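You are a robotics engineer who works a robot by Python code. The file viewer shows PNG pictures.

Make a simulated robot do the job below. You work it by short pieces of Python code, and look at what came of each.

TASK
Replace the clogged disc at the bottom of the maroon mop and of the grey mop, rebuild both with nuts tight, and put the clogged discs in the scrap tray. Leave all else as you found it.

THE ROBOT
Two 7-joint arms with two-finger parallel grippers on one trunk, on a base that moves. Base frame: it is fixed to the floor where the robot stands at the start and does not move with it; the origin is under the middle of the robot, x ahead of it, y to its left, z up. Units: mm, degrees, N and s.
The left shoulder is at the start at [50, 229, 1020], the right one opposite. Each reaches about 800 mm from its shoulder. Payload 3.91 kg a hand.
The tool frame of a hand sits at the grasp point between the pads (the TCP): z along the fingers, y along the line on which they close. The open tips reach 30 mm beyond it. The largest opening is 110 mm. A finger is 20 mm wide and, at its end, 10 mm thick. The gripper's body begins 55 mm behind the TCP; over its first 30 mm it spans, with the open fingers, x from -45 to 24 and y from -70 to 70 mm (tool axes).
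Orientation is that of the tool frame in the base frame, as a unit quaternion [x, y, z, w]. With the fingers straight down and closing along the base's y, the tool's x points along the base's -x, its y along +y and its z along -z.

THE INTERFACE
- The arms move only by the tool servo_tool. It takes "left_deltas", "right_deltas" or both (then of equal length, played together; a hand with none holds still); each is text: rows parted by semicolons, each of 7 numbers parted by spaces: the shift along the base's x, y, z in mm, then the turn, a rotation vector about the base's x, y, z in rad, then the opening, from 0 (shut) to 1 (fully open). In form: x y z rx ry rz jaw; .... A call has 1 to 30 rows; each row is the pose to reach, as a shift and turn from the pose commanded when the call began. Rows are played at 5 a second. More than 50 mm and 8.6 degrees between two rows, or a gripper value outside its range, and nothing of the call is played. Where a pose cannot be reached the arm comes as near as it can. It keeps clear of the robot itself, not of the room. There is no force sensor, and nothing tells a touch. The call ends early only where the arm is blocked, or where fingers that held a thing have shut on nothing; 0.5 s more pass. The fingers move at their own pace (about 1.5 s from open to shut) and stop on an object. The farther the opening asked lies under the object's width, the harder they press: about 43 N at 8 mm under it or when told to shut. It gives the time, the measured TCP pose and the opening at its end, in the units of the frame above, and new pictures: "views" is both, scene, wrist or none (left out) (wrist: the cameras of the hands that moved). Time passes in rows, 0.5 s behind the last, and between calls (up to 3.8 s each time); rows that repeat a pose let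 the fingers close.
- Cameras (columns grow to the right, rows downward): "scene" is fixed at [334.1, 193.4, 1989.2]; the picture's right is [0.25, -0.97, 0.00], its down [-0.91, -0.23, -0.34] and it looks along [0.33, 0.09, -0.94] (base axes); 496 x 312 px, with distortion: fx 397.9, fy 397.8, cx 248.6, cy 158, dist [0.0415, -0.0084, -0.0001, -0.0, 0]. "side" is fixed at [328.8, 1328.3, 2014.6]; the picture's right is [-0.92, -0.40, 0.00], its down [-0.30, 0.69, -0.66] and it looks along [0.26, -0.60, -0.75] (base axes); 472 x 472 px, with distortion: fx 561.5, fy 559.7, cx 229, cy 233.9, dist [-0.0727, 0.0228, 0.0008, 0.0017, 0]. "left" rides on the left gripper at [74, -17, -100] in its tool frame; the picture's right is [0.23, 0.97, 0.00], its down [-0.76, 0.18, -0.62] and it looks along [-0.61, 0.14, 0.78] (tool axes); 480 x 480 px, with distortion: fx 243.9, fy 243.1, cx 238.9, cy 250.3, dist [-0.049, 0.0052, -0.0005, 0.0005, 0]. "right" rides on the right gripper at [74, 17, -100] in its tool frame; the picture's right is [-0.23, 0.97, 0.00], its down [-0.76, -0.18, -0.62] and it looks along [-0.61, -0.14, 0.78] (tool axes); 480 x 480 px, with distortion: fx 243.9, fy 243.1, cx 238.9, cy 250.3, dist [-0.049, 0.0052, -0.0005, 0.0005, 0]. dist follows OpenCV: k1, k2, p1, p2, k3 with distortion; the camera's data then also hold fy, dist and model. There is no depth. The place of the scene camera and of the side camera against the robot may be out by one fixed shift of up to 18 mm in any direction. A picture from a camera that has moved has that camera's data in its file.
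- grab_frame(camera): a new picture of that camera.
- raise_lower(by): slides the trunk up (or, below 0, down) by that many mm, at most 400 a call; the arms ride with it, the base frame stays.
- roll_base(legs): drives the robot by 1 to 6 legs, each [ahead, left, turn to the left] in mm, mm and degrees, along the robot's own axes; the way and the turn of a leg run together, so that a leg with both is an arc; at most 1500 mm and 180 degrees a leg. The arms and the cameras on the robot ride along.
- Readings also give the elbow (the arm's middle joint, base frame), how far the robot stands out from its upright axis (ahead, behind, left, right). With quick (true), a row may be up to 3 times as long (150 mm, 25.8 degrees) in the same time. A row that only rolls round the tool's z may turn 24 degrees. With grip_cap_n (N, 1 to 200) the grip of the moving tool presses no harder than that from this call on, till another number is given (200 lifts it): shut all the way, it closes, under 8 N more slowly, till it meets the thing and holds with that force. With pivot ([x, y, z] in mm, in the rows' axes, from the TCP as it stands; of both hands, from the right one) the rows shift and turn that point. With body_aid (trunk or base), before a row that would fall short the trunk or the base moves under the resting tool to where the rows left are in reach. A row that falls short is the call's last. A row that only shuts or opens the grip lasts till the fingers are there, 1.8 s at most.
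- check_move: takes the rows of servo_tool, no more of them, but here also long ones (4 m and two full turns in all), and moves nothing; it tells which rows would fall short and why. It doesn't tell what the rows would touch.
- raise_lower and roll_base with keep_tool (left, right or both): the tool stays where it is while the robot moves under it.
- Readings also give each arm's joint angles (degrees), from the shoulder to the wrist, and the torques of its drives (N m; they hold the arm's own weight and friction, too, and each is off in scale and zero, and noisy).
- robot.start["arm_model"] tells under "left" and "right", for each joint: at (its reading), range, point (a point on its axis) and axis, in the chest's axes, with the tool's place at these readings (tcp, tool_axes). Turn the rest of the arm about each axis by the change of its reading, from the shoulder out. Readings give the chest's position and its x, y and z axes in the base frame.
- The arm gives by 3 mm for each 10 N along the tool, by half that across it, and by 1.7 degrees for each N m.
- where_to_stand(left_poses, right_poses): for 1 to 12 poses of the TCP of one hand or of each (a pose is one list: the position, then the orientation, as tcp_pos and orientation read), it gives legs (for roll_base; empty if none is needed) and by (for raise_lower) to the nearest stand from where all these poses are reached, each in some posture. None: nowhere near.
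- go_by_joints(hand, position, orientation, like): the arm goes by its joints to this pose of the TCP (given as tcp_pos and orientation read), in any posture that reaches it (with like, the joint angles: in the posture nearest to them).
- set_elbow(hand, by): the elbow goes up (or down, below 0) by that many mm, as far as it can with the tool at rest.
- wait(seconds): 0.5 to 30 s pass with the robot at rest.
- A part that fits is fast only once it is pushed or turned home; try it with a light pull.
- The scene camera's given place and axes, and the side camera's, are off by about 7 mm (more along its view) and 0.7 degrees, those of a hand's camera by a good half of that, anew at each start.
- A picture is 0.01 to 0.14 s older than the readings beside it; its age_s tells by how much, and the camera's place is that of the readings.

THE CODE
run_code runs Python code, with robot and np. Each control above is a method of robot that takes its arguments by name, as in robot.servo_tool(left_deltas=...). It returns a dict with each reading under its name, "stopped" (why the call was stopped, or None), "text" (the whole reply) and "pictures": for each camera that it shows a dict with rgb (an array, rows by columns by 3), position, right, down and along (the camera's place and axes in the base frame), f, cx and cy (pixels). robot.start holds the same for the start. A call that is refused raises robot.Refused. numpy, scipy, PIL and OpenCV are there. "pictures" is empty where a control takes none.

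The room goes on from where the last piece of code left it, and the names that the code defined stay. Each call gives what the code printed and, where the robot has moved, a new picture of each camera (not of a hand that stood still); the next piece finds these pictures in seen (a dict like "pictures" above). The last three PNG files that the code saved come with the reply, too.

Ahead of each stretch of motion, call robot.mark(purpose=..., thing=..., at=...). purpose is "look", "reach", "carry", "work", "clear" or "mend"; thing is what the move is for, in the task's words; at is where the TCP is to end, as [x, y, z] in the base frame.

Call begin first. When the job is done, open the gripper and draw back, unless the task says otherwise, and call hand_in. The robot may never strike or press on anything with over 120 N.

Request:
begin()

```text
The code runs in /workdir/runs/start0.
t: 0.0
left_tcp_pos: [368.0, 471.7, 1130.2]
left_orientation: [-0.001, 1.0, 0.0, 0.0]
left_width: 109.9
left_joint angles: [-6.0, 127.1, 22.8, 77.6, 125.0, -109.6, 3.5]
left_joint torques: [8.92, 7.18, 4.36, -3.65, 0.06, 0.06, -0.1]
left_elbow: [89.6, 469.8, 1209.1]
right_tcp_pos: [415.9, -10.2, 1105.2]
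right_orientation: [0.0, 1.0, 0.0, -0.001]
right_width: 110.0
right_joint angles: [116.2, 9.7, -73.7, 75.0, -68.2, 115.2, -106.0]
right_joint torques: [13.49, 1.26, 4.84, -1.79, 0.24, -0.16, 0.07]
right_elbow: [322.4, -262.9, 1161.4]
trunk travel left (down, up): [-240.0, 263.0]
robot x, y, heading: [-3.1, -0.4, -0.1]
stands out: [461.0, 295.0, 541.0, 330.0]
chest position: [0.9, 0.9, 1019.5]
chest axes: [[1.0, 0.0, 0.0], [0.0, 1.0, 0.0], [0.0, 0.0, 1.0]]
at 0 s; pictures: scene, right, left, side
```

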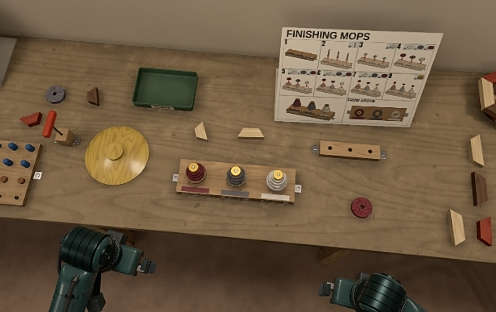

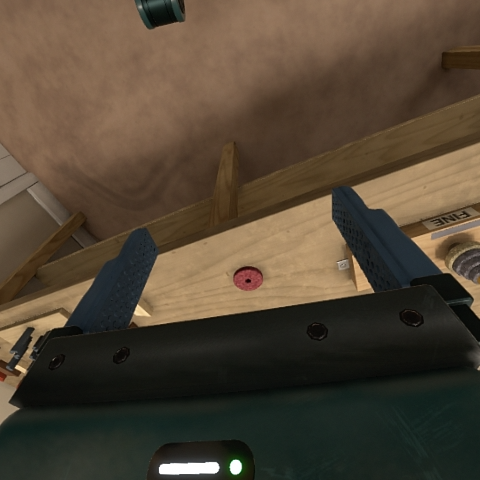

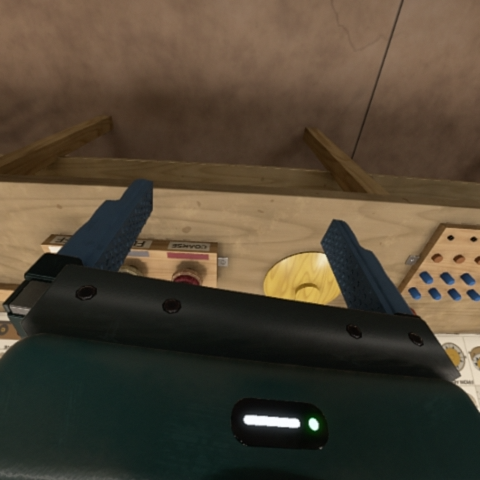

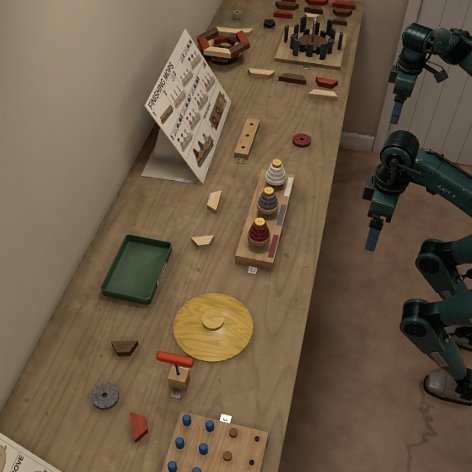

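```python
from PIL import Image
import cv2
P=robot.start['pictures']
print(robot.start.keys())
for k,v in P.items(): print(k,{a:(b if a!='rgb' else b.shape) for a,b in v.items()})
def crop(p,box,s,name):
    im=Image.fromarray(p['rgb']).crop(box)
    im=im.resize((int(im.width*s),int(im.height*s)),Image.BICUBIC); im.save(name)
crop(P['scene'],(260,15,460,135),6,'a.png')
crop(P['scene'],(150,110,400,230),5,'b.png')
crop(P['side'],(190,100,330,290),6,'c.png')
print(robot.start['arm_model'])
```

```text
dict_keys(['stopped', 'text', 't', 'left_tcp_pos', 'left_orientation', 'left_width', 'left_joint angles', 'left_joint torques', 'left_elbow', 'right_tcp_pos', 'right_orientation', 'right_width', 'right_joint angles', 'right_joint torques', 'right_elbow', 'trunk travel left (down, up)', 'robot x, y, heading', 'stands out', 'chest position', 'chest axes', 'pictures', 'arm_model'])
scene {'position': array([ 334.1,  193.4, 1989.2]), 'right': array([ 0.2504, -0.9682,  0.    ]), 'down': array([-0.9089, -0.235 , -0.3443]), 'along': array([ 0.3334,  0.0862, -0.9388]), 'f': 397.9, 'cx': 248.6, 'cy': 158.0, 'fy': 397.8, 'dist': array([ 0.0415, -0.0084, -0.0001, -0.    ,  0.    ]), 'model': 'radial', 'age_s': 0.025, 'rgb': (312, 496, 3)}
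right {'position': array([ 342.7,    8.2, 1204.2]), 'right': array([2.278e-01, 9.737e-01, 9.000e-04]), 'down': array([ 0.7623, -0.1789,  0.622 ]), 'along': array([ 0.6059, -0.1409, -0.783 ]), 'f': 243.9, 'cx': 238.9, 'cy': 250.3, 'fy': 243.1, 'dist': array([-0.049 ,  0.0052, -0.0005,  0.0005,  0.    ]), 'model': 'radial', 'age_s': 0.035, 'rgb': (480, 480, 3)}
left {'position': array([ 295.8,  454.5, 1230.7]), 'right': array([-0.2298,  0.9732, -0.0013]), 'down': array([0.7605, 0.1804, 0.6237]), 'along': array([ 0.6073,  0.1424, -0.7817]), 'f': 243.9, 'cx': 238.9, 'cy': 250.3, 'fy': 243.1, 'dist': array([-0.049 ,  0.0052, -0.0005,  0.0005,  0.    ]), 'model': 'radial', 'age_s': 0.024, 'rgb': (480, 480, 3)}
side {'position': array([ 328.8, 1328.3, 2014.6]), 'right': array([-0.917, -0.399,  0.   ]), 'down': array([-0.2998,  0.6891, -0.6598]), 'along': array([ 0.2632, -0.605 , -0.7515]), 'f': 561.5, 'cx': 229.0, 'cy': 233.9, 'fy': 559.7, 'dist': array([-0.0727,  0.0228,  0.0008,  0.0017,  0.    ]), 'model': 'radial', 'age_s': 0.034, 'rgb': (472, 472, 3)}
{'left': {'at': [-6.0, 127.08, 22.83, 77.56, 124.97, -109.58, 3.54], 'range': [[-66.0, 170.0], [-23.0, 147.0], [-147.0, 147.0], [2.0, 144.0], [-164.0, 164.0], [-115.0, 115.0], [-172.0, 172.0]], 'point': [[50.0, 164.6, 0.0], [50.0, 229.0, 0.0], [55.9, 303.2, 55.8], [88.5, 471.6, 190.1], [175.9, 482.8, 233.2], [367.7, 471.2, 301.7], [367.8, 471.2, 246.7]], 'axis': [[0.0, -1.0, 0.0], [0.9945, 0.0, -0.1044], [-0.063, -0.7978, -0.5997], [0.3091, 0.5557, -0.7718], [-0.9402, 0.0566, -0.3358], [-0.06, -0.9982, -0.0002], [-0.0008, -0.0002, 1.0]], 'slides': [False, False, False, False, False, False, False], 'tcp': [367.9, 471.3, 111.7], 'tool_axes': [[-1.0, -0.0017, -0.0008], [-0.0017, 1.0, 0.0002], [0.0008, 0.0002, -1.0]]}, 'right': {'at':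 [116.18, 9.69, -73.67, 75.02, -68.18, 115.16, -105.95], 'range': [[-66.0, 170.0], [-23.0, 147.0], [-147.0, 147.0], [2.0, 144.0], [-164.0, 164.0], [-115.0, 115.0], [-172.0, 172.0]], 'point': [[50.0, -164.6, 0.0], [50.0, -229.0, 0.0], [132.3, -244.7, 40.4], [324.6, -262.3, 141.3], [365.5, -186.9, 188.8], [416.3, -9.3, 275.5], [416.3, -9.3, 220.5]], 'axis': [[0.0, -1.0, 0.0], [0.4412, 0.0, -0.8974], [0.8846, -0.1683, 0.4349], [-0.4659, -0.2771, 0.8403], [0.2489, 0.8703, 0.425], [-0.9615, 0.2749, -0.0001], [0.0, -0.0003, -1.0]], 'slides': [False, False, False, False, False, False, False], 'tcp': [416.3, -9.4, 85.5], 'tool_axes': [[-1.0, 0.0001, 0.0], [0.0001, 1.0, -0.0003], [0.0, -0.0003, -1.0]]}}
at 0 s; pictures: a.png, b.png, c.png
```

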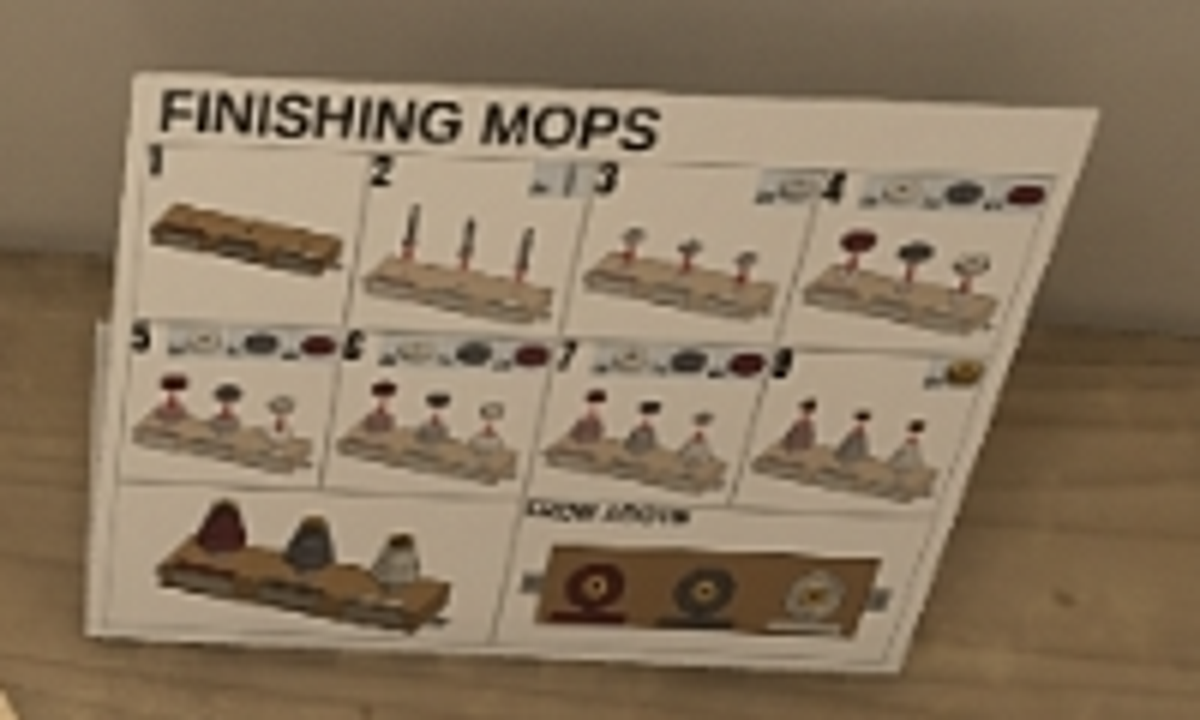

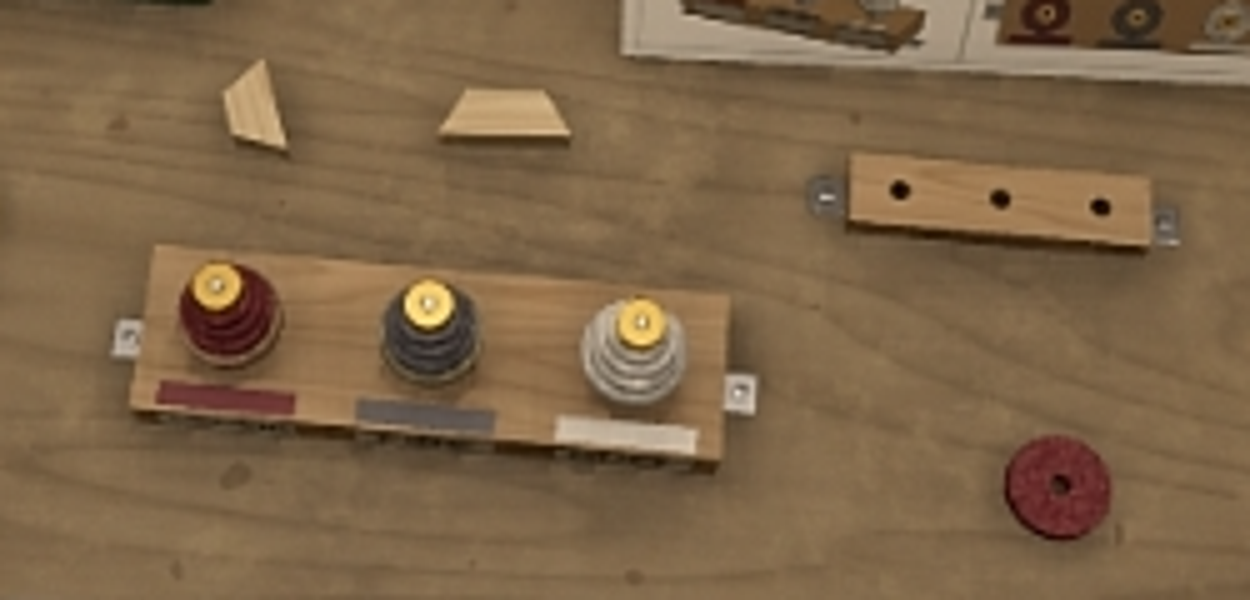

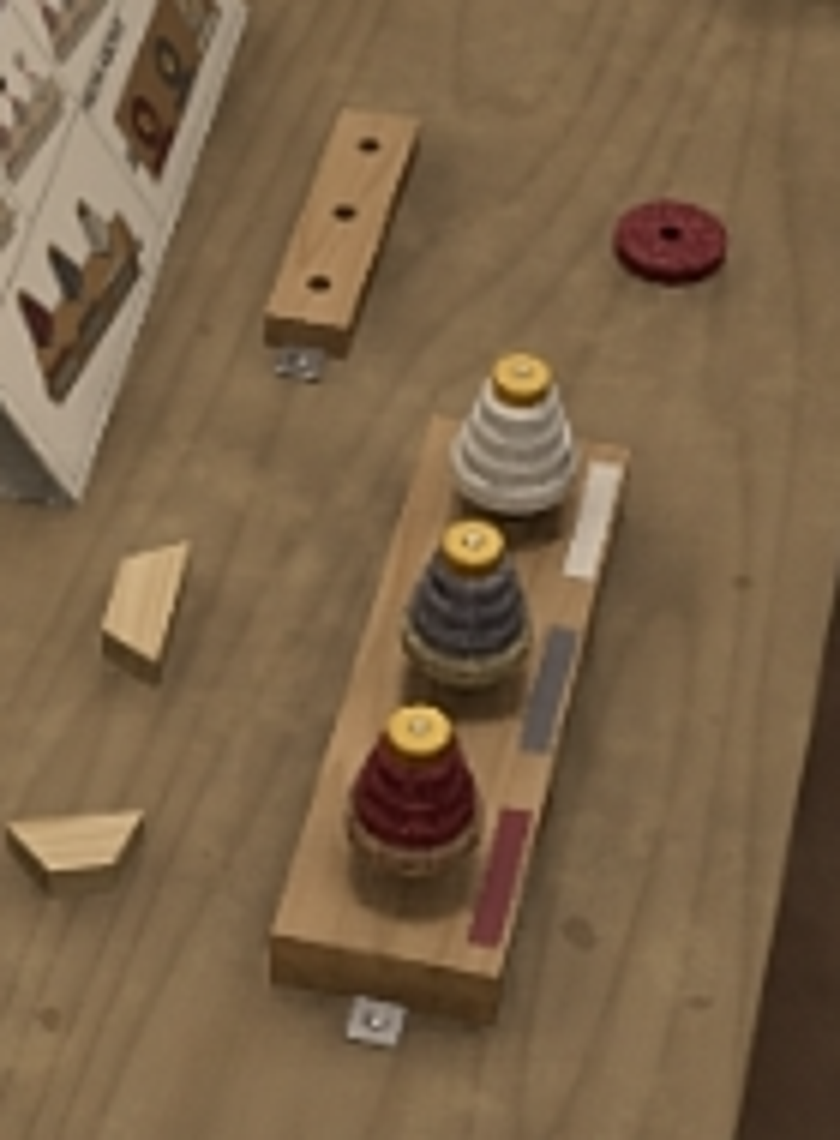

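```python
def avg(cam,n=8):
    ims=[];
    for i in range(n):
        r=robot.grab_frame(camera=cam); p=r['pictures'][cam]; ims.append(p['rgb'].astype(float))
    p=dict(p); p['rgb']=np.clip(np.mean(ims,0)+.5,0,255).astype(np.uint8); return p
S0={c:avg(c) for c in ['scene','side','left','right']}
def crop(p,box,s,name,gam=1.0):
    a=p['rgb'] if isinstance(p,dict) else p
    if gam!=1: a=(255*(a/255.)**gam).astype(np.uint8)
    im=Image.fromarray(a).crop(box)
    im=im.resize((int(im.width*s),int(im.height*s)),Image.LANCZOS); im.save(name)
def K(p): return np.array([[p['f'],0,p['cx']],[0,p['fy'],p['cy']],[0,0,1.]])
def Rc(p): return np.array([p['right'],p['down'],p['along']]).T
def ray(p,uv):
    n=cv2.undistortPoints(np.array([[uv]],float),K(p),np.array(p['dist'],float))[0,0]
    d=Rc(p)@np.array([n[0],n[1],1]); return np.array(p['position'],float),d/np.linalg.norm(d)
def proj(p,X):
    X=np.atleast_2d(np.array(X,float)); c=(X-p['position'])@Rc(p)
    u,_=cv2.projectPoints(c,np.zeros(3),np.zeros(3),K(p),np.array(p['dist'],float)); return u[:,0].squeeze()
def onz(p,uv,z):
    o,d=ray(p,uv); return o+d*(z-o[2])/d[2]
def tri(*obs):
    A=np.zeros((3,3));b=np.zeros(3);L=[]
    for p,uv in obs:
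        o,d=ray(p,uv);M=np.eye(3)-np.outer(d,d);A+=M;b+=M@o;L.append((M,o))
    x=np.linalg.solve(A,b); return x,[round(float(np.linalg.norm(M@(x-o))),1) for M,o in L]
np.set_printoptions(precision=1,suppress=True,linewidth=150)
crop(S0['scene'],(260,15,460,135),7,'a.png')
crop(S0['scene'],(0,50,220,220),6,'b.png')
crop(S0['side'],(60,210,290,472),5,'c.png')
```

```text
at 0 s; pictures: a.png, b.png, c.png
```

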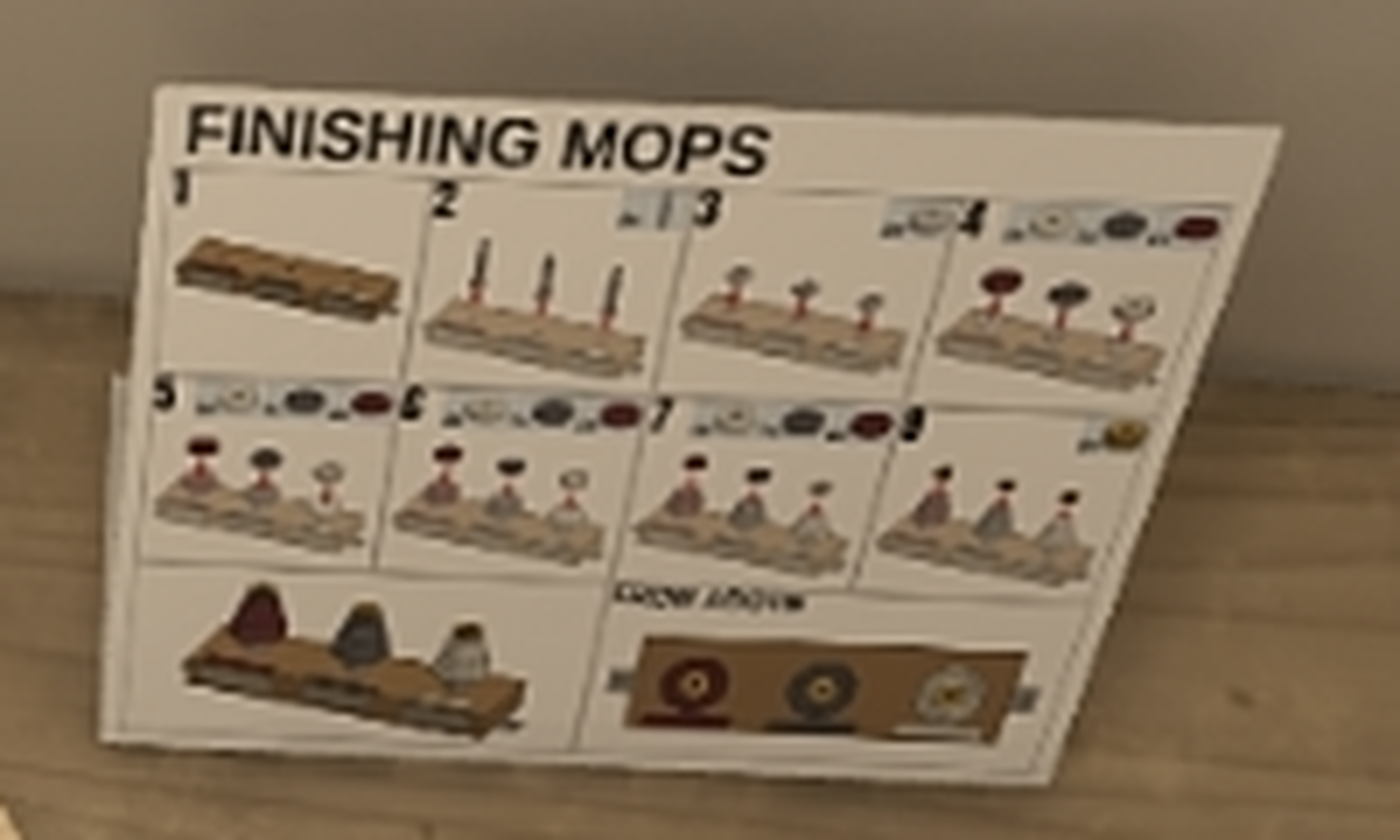

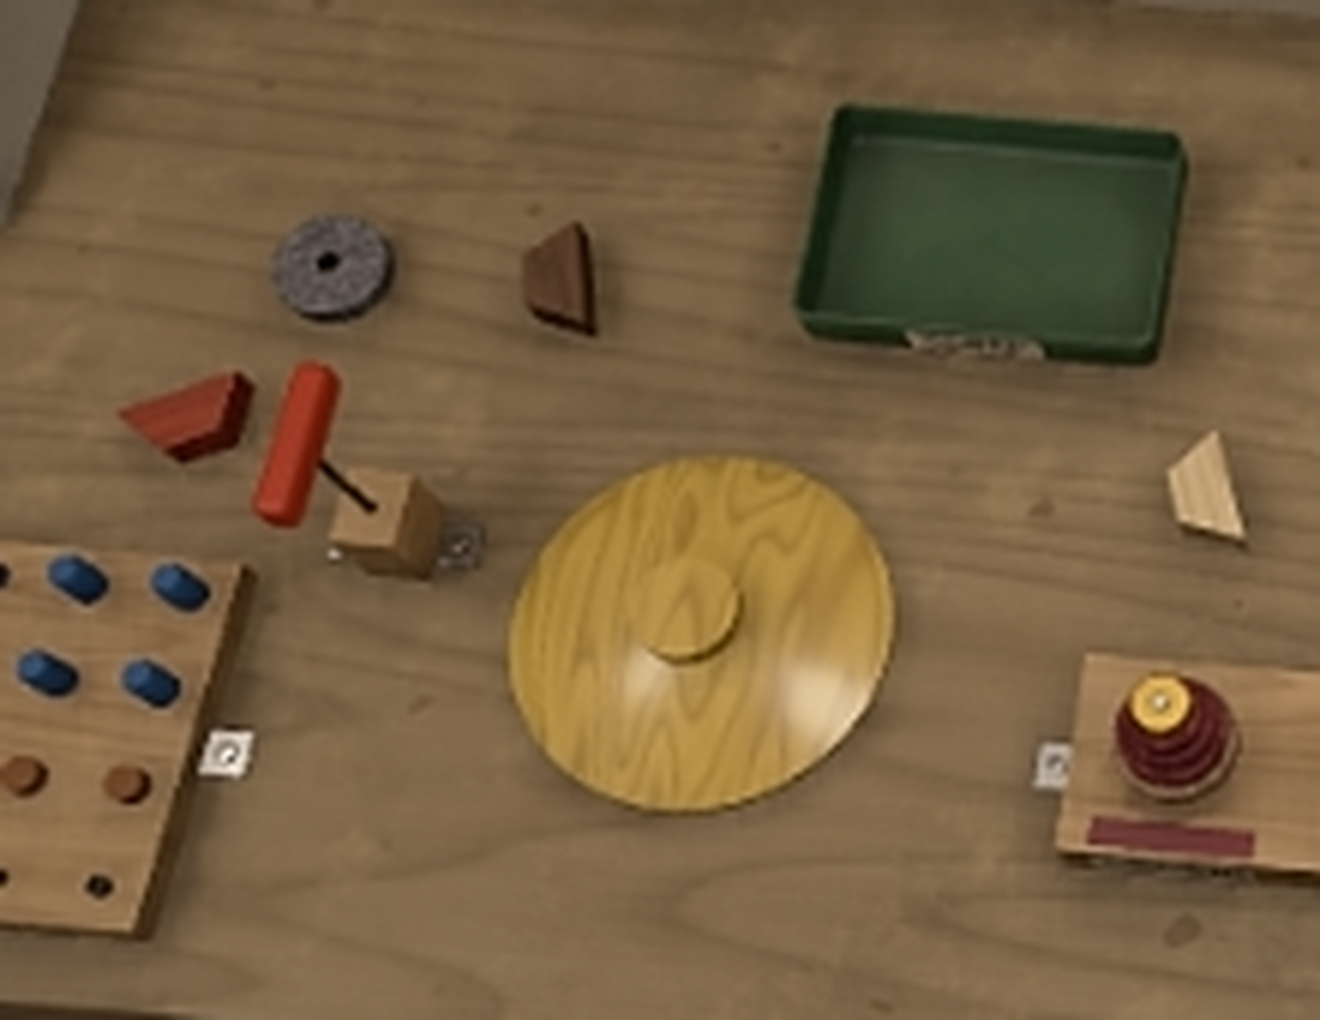

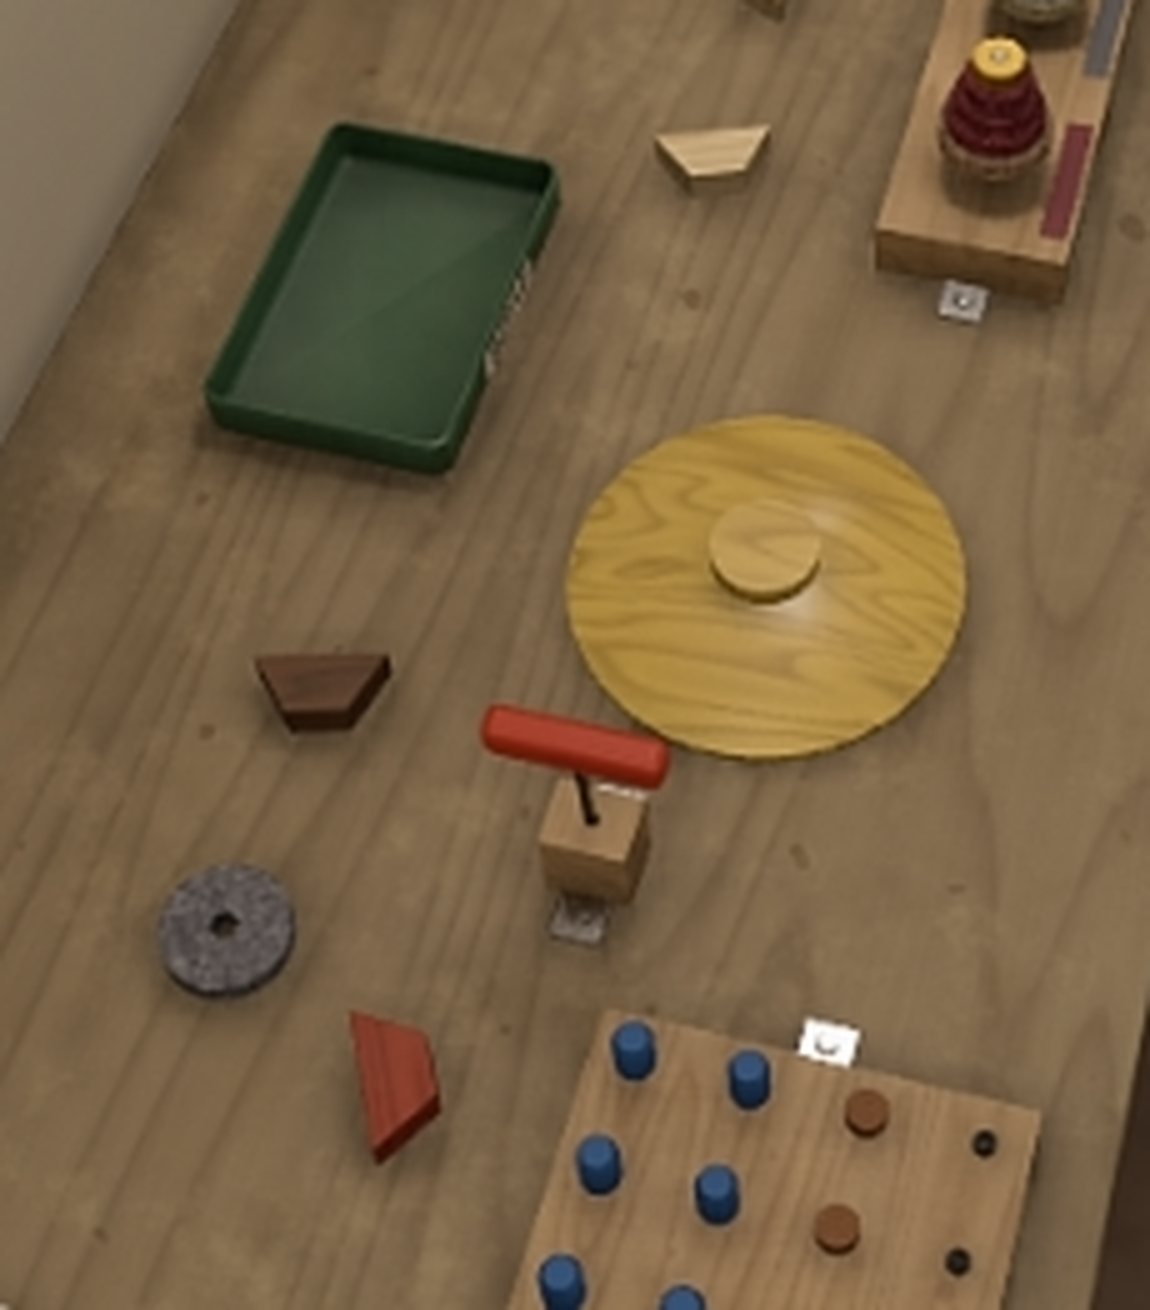

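```python
sc,sd=S0['scene'],S0['side']
def A(x,y): return (150+x/5-.5,110+y/5-.5)
def B(x,y): return (190+x/6-.5,100+y/6-.5)
def A2(x,y): return (x/6-.5,50+y/6-.5)
def B2(x,y): return (60+x/5-.5,210+y/5-.5)
pts={'nutM':(A(217,286),B(419,726)),'nutG':(A(428,303),B(473,541)),'nutW':(A(642,322),B(522,372)),
'newM':(A(1060,485),B(670,233)),'newG':(A2(328,262),B2(224,922)),
'brL':(A(128,338),B(375,1020)),'h1':(A(899,189),B(319,283)),'h2':(A(1000,198),B(345,212)),'h3':(A(1101,207),B(369,145)),
'rackBL':(A(157,245),B(272,931)),'rackFL':(A(131,405),B(499,978)),'rackBR':(A(729,296),B(436,415)),'rackFR':(A(721,459),B(629,450)),
'br2':(A2(227,752),B2(828,1043)),
'trayBL':(A2(838,104),B2(208,395)),'trayBR':(A2(1185,136),B2(335,123)),'trayFR':(A2(1160,347),B2(558,164)),'trayFL':(A2(796,310),B2(445,447)),
'lid':(A2(686,606),B2(765,547)),'T':(A2(297,442),B2(577,742))}
W={}
for k,(a,b) in pts.items():
    W[k],e=tri((sc,a),(sd,b)); print(k,W[k],e)
crop(S0['right'],(320,170,480,330),7,'a.png')
crop(S0['left'],(20,200,260,320),6,'b.png')
crop(S0['side'],(235,150,305,270),11,'c.png',0.7)
```

```text
nutM [635.3 424.6 979.6] [4.0, 4.0]
nutG [654.1 312.5 980.2] [3.8, 3.8]
nutW [672.7 199.3 980.6] [4.3, 4.3]
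newM [673.7 -52.4 874.9] [5.5, 5.5]
newG [790.9 944.1 870.8] [2.2, 2.2]
brL [624.5 492.  864.8] [3.5, 3.5]
h1 [825.5  70.  883.1] [4.9, 4.9]
h2 [835.   10.8 883.2] [5.1, 5.1]
h3 [844.8 -48.1 882.7] [5.4, 5.4]
rackBL [675.7 485.9 893.4] [3.4, 3.4]
rackFL [578.6 470.4 892.8] [2.4, 2.4]
rackBR [728.6 154.5 896.5] [4.3, 4.3]
rackFR [633.5 138.5 894.9] [4.5, 4.5]
br2 [529.4 884.7 862.9] [1.7, 1.7]
trayBL [940.6 712.3 886.8] [1.4, 1.4]
trayBR [973.6 529.1 882.9] [3.6, 3.6]
trayFR [850.8 505.4 880.9] [3.8, 3.8]
trayFL [818.4 691.7 885.9] [1.0, 1.0]
lid [649.3 684.6 891.5] [1.9, 1.9]
T [657.5 849.9 973.8] [1.8, 1.8]
at 0 s; pictures: a.png, b.png, c.png
```

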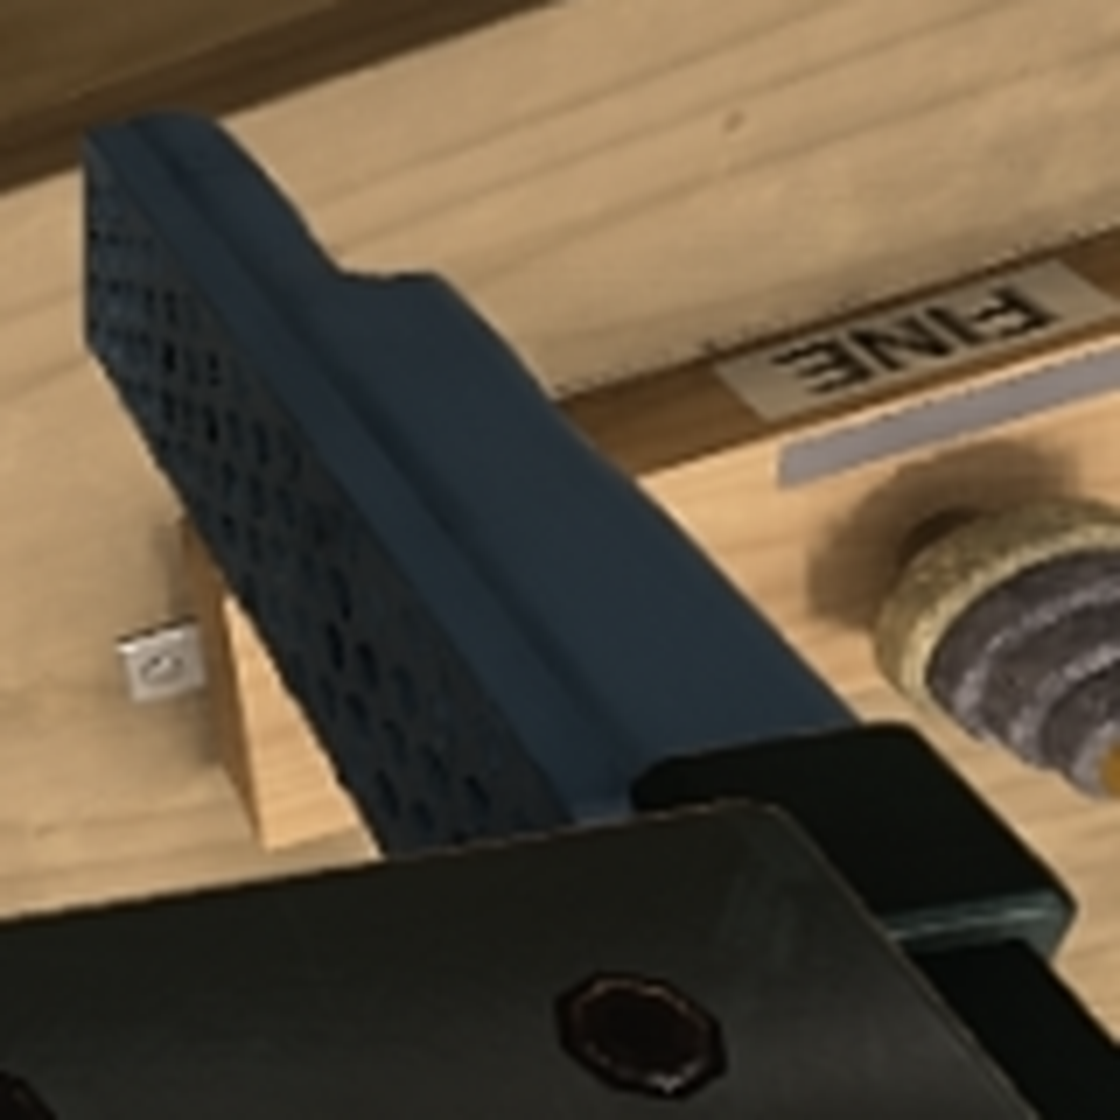

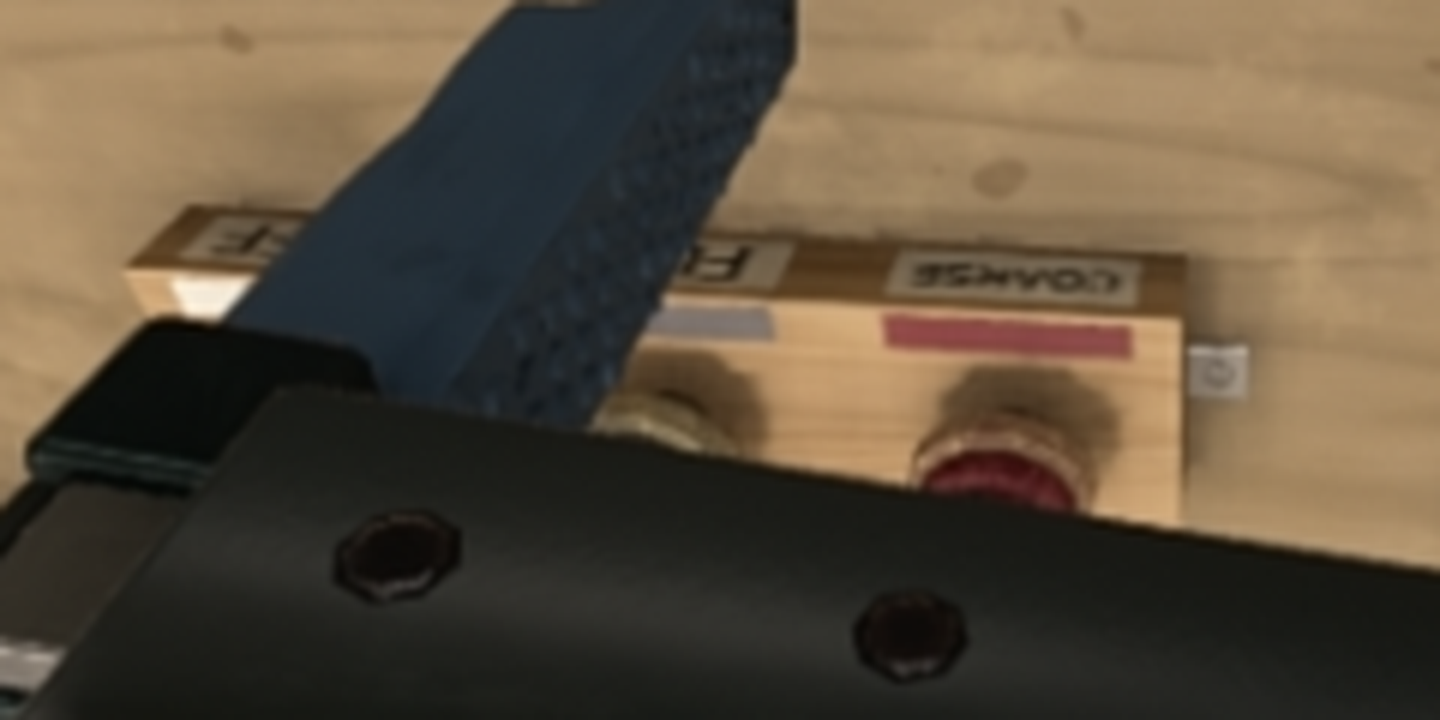

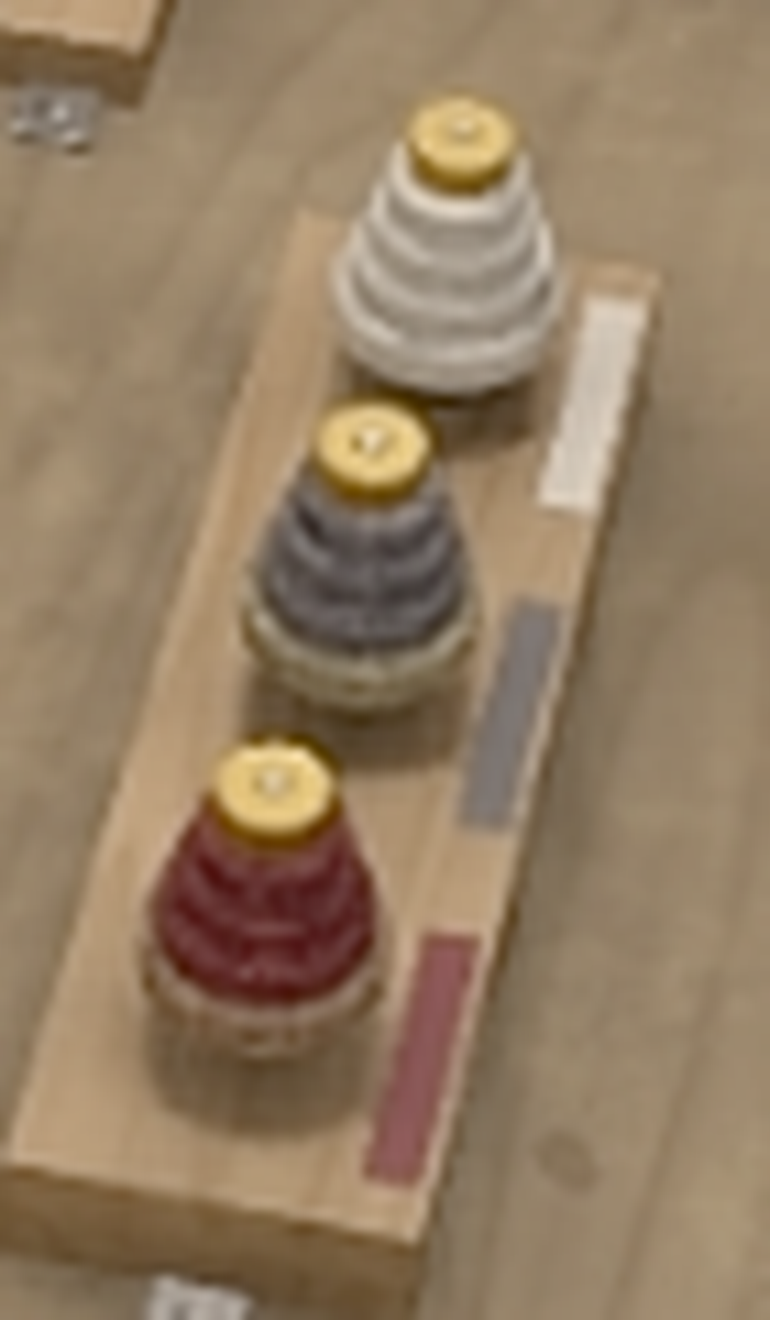

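```python
crop(sc,(0,190,496,312),3,'a.png',0.7)
crop(sd,(280,0,472,472),3,'b.png',0.7)
im=np.hstack([S0['left']['rgb'],S0['right']['rgb']]); crop(im,(0,0,960,330),1.7,'c.png',0.7)
th=np.radians(9.4); U=np.array([np.cos(th),np.sin(th),0]); V=np.array([-np.sin(th),np.cos(th),0]); Z=np.array([0,0,1.])
def uv(x): return np.array([x@U,x@V,x[2]])
for k in W: print(k,uv(W[k]))
for q in [(280,470),(318,250),(345,110)]: print('edge',uv(onz(sd,q,862)))
for q in [(111,120),(308,130)]: print('leg L',uv(onz(S0['left'],q,0)))
for q in [(230,143),(443,60),(78,213)]: print('leg R',uv(onz(S0['right'],q,0)))
print('toe',onz(sd,(423,383),30))
for q in [(402,320),(415,265)]:
  for z in [300,400,500,600]: print(q,onz(sd,q,z))
```

```text
nutM [696.2 315.2 979.6]
nutG [696.4 201.5 980.2]
nutW [696.2  86.7 980.6]
newM [ 656.1 -161.7  874.9]
newG [934.5 802.2 870.8]
brL [696.5 383.4 864.8]
h1 [825.8 -65.7 883.1]
h2 [ 825.6 -125.7  883.2]
h3 [ 825.6 -185.5  882.7]
rackBL [745.9 369.  893.4]
rackFL [647.6 369.5 892.8]
rackBR [744.1  33.5 896.5]
rackFR [647.6  33.1 894.9]
br2 [666.8 786.4 862.9]
trayBL [1044.3  549.1  886.8]
trayBR [1046.9  363.   882.9]
trayFR [921.9 359.6 880.9]
trayFL [920.4 548.7 885.9]
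lid [752.4 569.4 891.5]
T [787.5 731.1 973.8]
edge [534.4 865.  862. ]
edge [543.9 273.1 862. ]
edge [ 541.8 -369.5  862. ]
leg L [ 617.3 -176.1    0. ]
leg L [603.5 738.4   0. ]
leg R [ 610.5 -204.7    0. ]
leg R [631.2 724.3   0. ]
leg R [  615.8 -1160.9     0. ]
toe [ 34.5 135.   30. ]
(402, 320) [193.1  78.9 300. ]
(402, 320) [201.  151.8 400. ]
(402, 320) [208.9 224.7 500. ]
(402, 320) [216.8 297.5 600. ]
(415, 265) [ 200.  -193.1  300. ]
(415, 265) [ 207.6 -104.3  400. ]
(415, 265) [215.1 -15.6 500. ]
(415, 265) [222.6  73.1 600. ]
at 0 s; pictures: a.png, b.png, c.png
```

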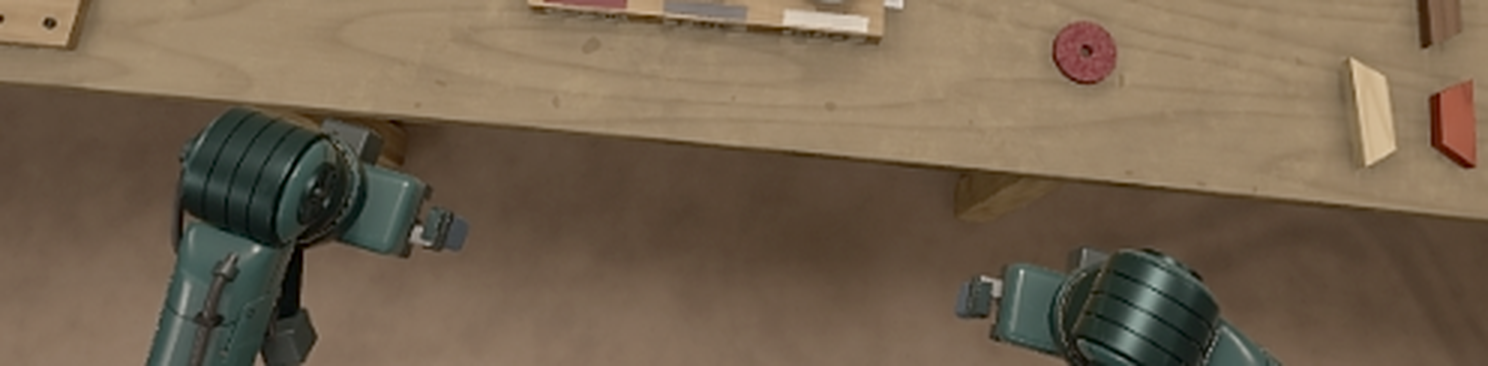

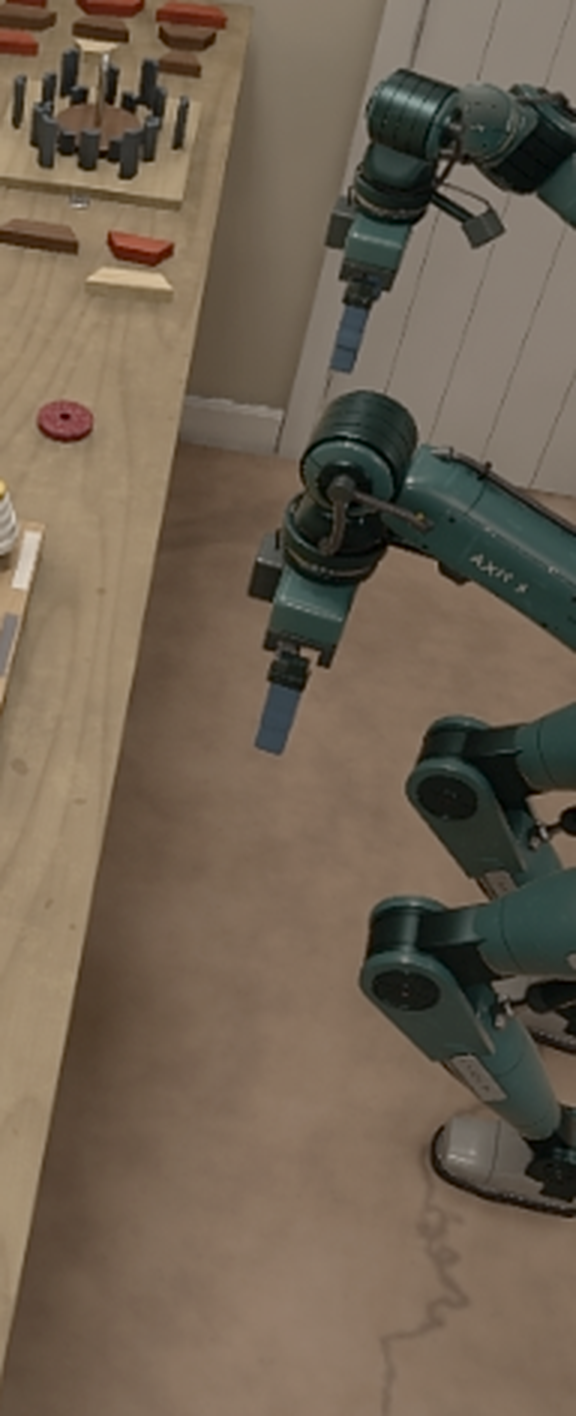

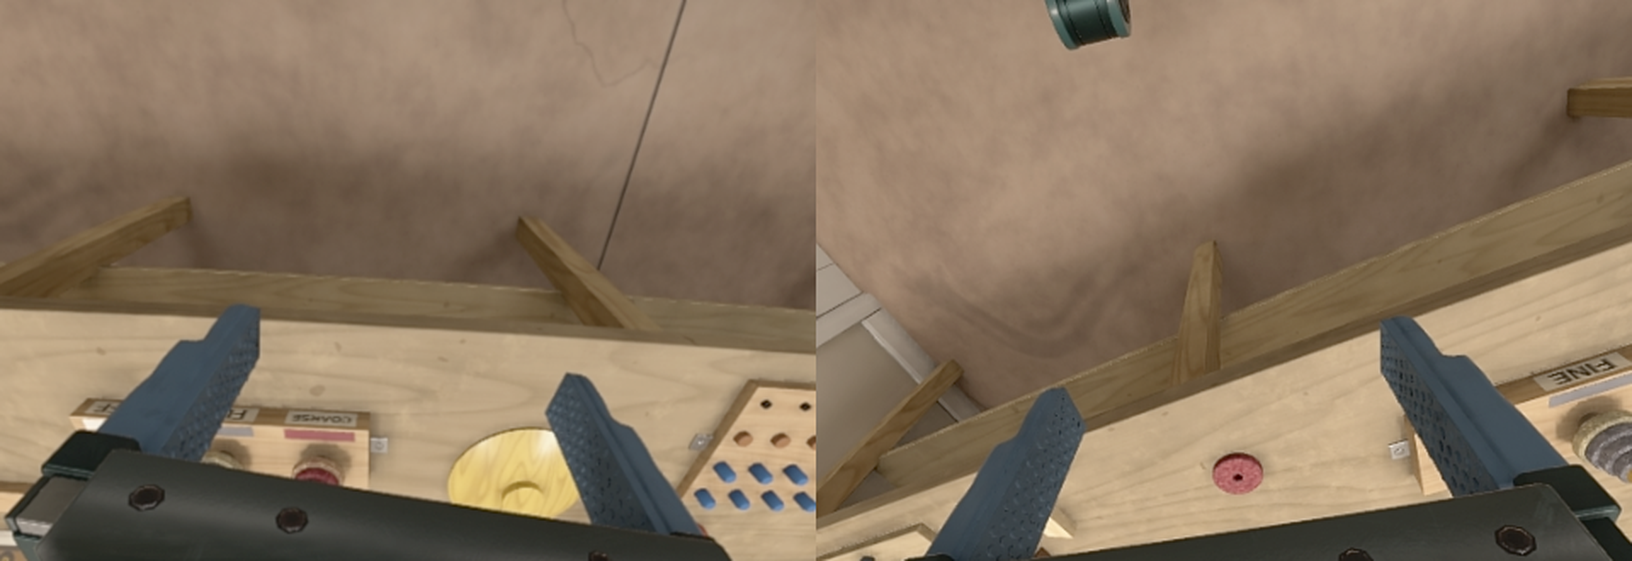

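```python
from scipy.spatial.transform import Rotation as Rot
from scipy.optimize import least_squares
R0=Rot.from_quat([0,1,0,0])
def ori(yaw,tilt=0):
    # yaw relative to the table; tilt>0 : fingers point forward
    return Rot.from_rotvec(Z*(th+np.radians(yaw)))*Rot.from_rotvec([0,-np.radians(tilt),0])*R0
def xyz(u,v,z): return U*u+V*v+Z*z
def pose(u,v,z,yaw=0,tilt=0): return [float(a) for a in list(xyz(u,v,z))+list(ori(yaw,tilt).as_quat())]
AM=robot.start['arm_model']
def fk(h,q):
    m=AM[h]; R=np.eye(3); t=np.zeros(3); el=None
    for i in range(7):
        p=np.array(m['point'][i]); a=np.array(m['axis'][i]); a=a/np.linalg.norm(a)
        if i==3: el=R@p+t
        Ri=Rot.from_rotvec(a*np.radians(q[i]-m['at'][i])).as_matrix()
        t=t+R@(p-Ri@p); R=R@Ri
    return R@np.array(m['tcp'])+t, R@np.array(m['tool_axes']).T, el
for h in AM:
    p=np.array(AM[h]['point']); print(np.linalg.norm(p[3]-p[1]),np.linalg.norm(p[5]-p[3]))
    q=list(AM[h]['at']); 
    for e in [2,10,20,30]:
        q[3]=e; x,R,el=fk(h,q); print(e,np.linalg.norm(x-190*R[:,2]-p[1]))
r=robot.where_to_stand(left_poses=[pose(696,315,1000),pose(696,202,1030),pose(696,202,950),pose(934,802,894),pose(965,490,900)],right_poses=[pose(656,-162,894),pose(696,315,1030),pose(696,202,950)])
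print(r['text'])
```

```text
310.6042820052551 300.67816681628216
2 610.6181823633693
10 611.1837340745619
20 607.7055433408069
30 599.6035864507503
310.6118800046129 300.71170579144405
2 610.5819526408194
10 611.1427315715288
20 607.6588706804471
30 599.5516127469626
legs: [[225.0, 450.0, 0.0], [0.0, 0.0, -15.0]]
by: 200.0
at 0 s; pictures: scene, side
```

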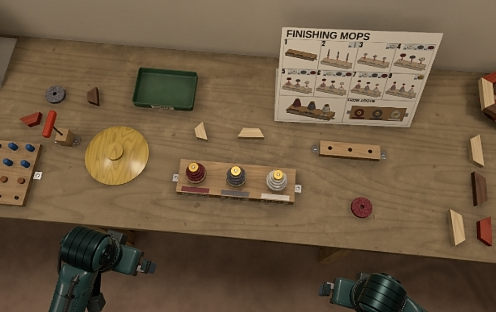

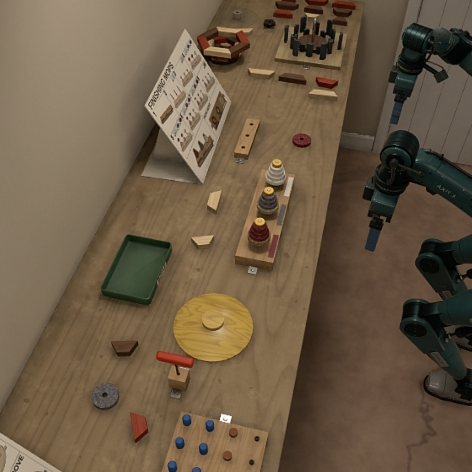

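```python
robot.mark(purpose='reach',thing='nut of the maroon mop',at=[635,425,1060])
r=robot.raise_lower(by=180,keep_tool='both'); print(r['text'])
r=robot.roll_base(legs=[[196,465,-10.5]]); print(r['text'])
last=r
```

```text
t: 3.3
left_tcp_pos: [367.9, 471.4, 1129.5]
left_orientation: [-0.001, 1.0, 0.0, 0.001]
left_width: 109.9
left_joint angles: [-1.7, 107.5, 9.3, 101.4, 108.6, -93.5, 13.8]
left_joint torques: [8.36, 8.47, 5.56, -2.28, 0.17, -0.01, -0.1]
left_elbow: [75.0, 521.6, 1294.5]
right_tcp_pos: [415.5, -9.5, 1103.5]
right_orientation: [0.0, 1.0, 0.0, -0.001]
right_width: 110.0
right_joint angles: [98.9, 16.6, -83.5, 96.1, -80.4, 98.1, -99.3]
right_joint torques: [14.29, 1.11, 6.32, -1.1, 0.33, -0.06, 0.03]
right_elbow: [350.0, -300.7, 1245.4]
trunk travel left (down, up): [-420.0, 83.0]
robot x, y, heading: [-3.1, -0.4, -0.1]
stands out: [461.0, 295.0, 587.0, 354.0]
chest position: [-0.1, -0.2, 1199.8]
chest axes: [[1.0, 0.0, 0.0], [0.0, 1.0, 0.0], [0.0, 0.0, 1.0]]
t: 7.9
left_tcp_pos: [684.6, 839.2, 1131.1]
left_orientation: [0.091, 0.996, 0.0, 0.0]
left_width: 109.9
left_joint angles: [-1.7, 107.6, 9.3, 101.3, 108.7, -93.6, 13.7]
left_joint torques: [8.85, 8.02, 5.34, -2.0, 0.03, 0.07, -0.07]
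left_elbow: [402.1, 943.0, 1298.0]
right_tcp_pos: [643.7, 357.7, 1104.8]
right_orientation: [0.092, 0.996, 0.0, 0.0]
right_width: 110.0
right_joint angles: [99.0, 16.6, -83.4, 96.1, -80.3, 98.1, -99.4]
right_joint torques: [13.75, 0.68, 6.16, -1.08, 0.25, -0.2, 0.05]
right_elbow: [522.4, 84.6, 1248.2]
trunk travel left (down, up): [-420.0, 83.0]
robot x, y, heading: [238.7, 444.0, -10.5]
stands out: [461.0, 295.0, 587.0, 355.0]
chest position: [235.8, 443.6, 1199.6]
chest axes: [[0.9831, -0.1832, 0.0001], [0.1832, 0.9831, 0.0003], [-0.0001, -0.0002, 1.0]]
at 8 s; pictures: scene, right, left, side
```

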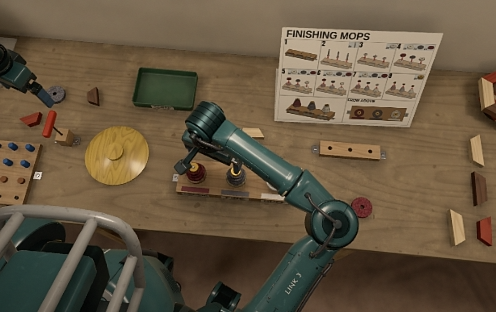

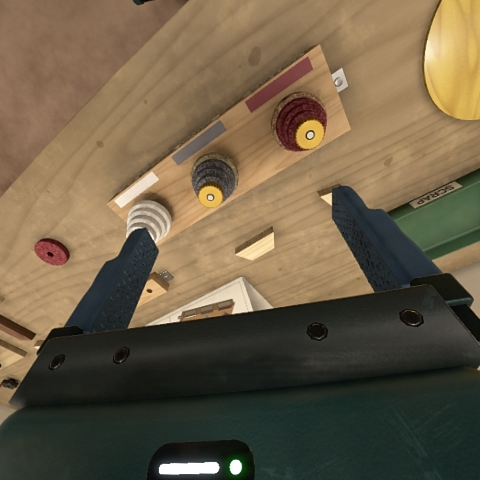

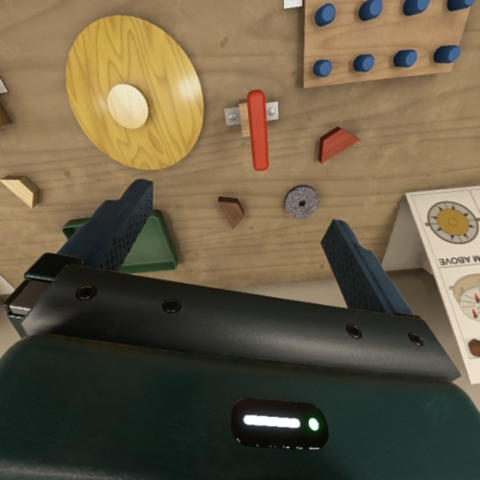

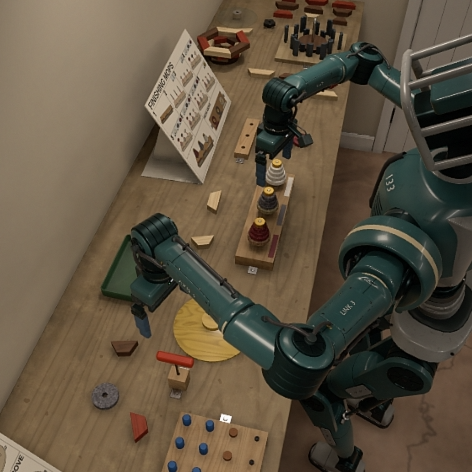

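```python
S1={c:avg(c,5) for c in ['left','right']}
crop(S1['right'],(170,70,350,230),7,'a.png',0.75)
crop(S1['right'],(20,150,200,300),7,'b.png',0.75)
crop(S1['left'],(200,70,380,240),7,'c.png',0.75)
def camrel(r,p,h):
    R=Rot.from_quat(r[h+'_orientation']).as_matrix()
    return R.T@(p['position']-np.array(r[h+'_tcp_pos'])), R.T@Rc(p)
with np.printoptions(precision=4):
  for h in ['left','right']:
    print(*camrel(robot.start,S0[h],h)); print(*camrel(last,S1[h],h)); print(last[h+'_orientation'],last[h+'_tcp_pos'],last[h+'_joint angles'])
print(proj(S1['right'],[W['nutM'],W['nutG']]))
print(robot.check_move(right_deltas='0 10 -5 0 0 -0.4 0.6; 0 20 -10 0 0 -0.8 0.6')['text'])
```

```text
[  72.2343  -17.0556 -100.5   ] [[ 0.2279 -0.7609 -0.6076]
 [ 0.9737  0.1789  0.1412]
 [ 0.0013 -0.6237  0.7817]]
[ 71.8532 -17.3077 -99.6   ] [[ 0.2272 -0.7614 -0.6071]
 [ 0.9738  0.1777  0.1416]
 [ 0.0001 -0.6234  0.7819]]
[0.091, 0.996, 0.0, 0.0] [684.6, 839.2, 1131.1] [-1.7, 107.6, 9.3, 101.3, 108.7, -93.6, 13.7]
[ 73.3979  18.4    -98.8534] [[-0.2278 -0.7611 -0.6075]
 [ 0.9737 -0.1789 -0.1409]
 [-0.0014 -0.6235  0.7818]]
[ 72.3612  18.7626 -99.8   ] [[-0.2289 -0.7611 -0.6068]
 [ 0.9734 -0.1788 -0.1429]
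 [ 0.0003 -0.6235  0.7819]]
[0.092, 0.996, 0.0, 0.0] [643.7, 357.7, 1104.8] [99.0, 16.6, -83.4, 96.1, -80.3, 98.1, -99.4]
[[306.1 120.7]
 [199.6 189.8]]
every row is in reach
at 8 s; pictures: scene, side, a.png, b.png, c.png
```

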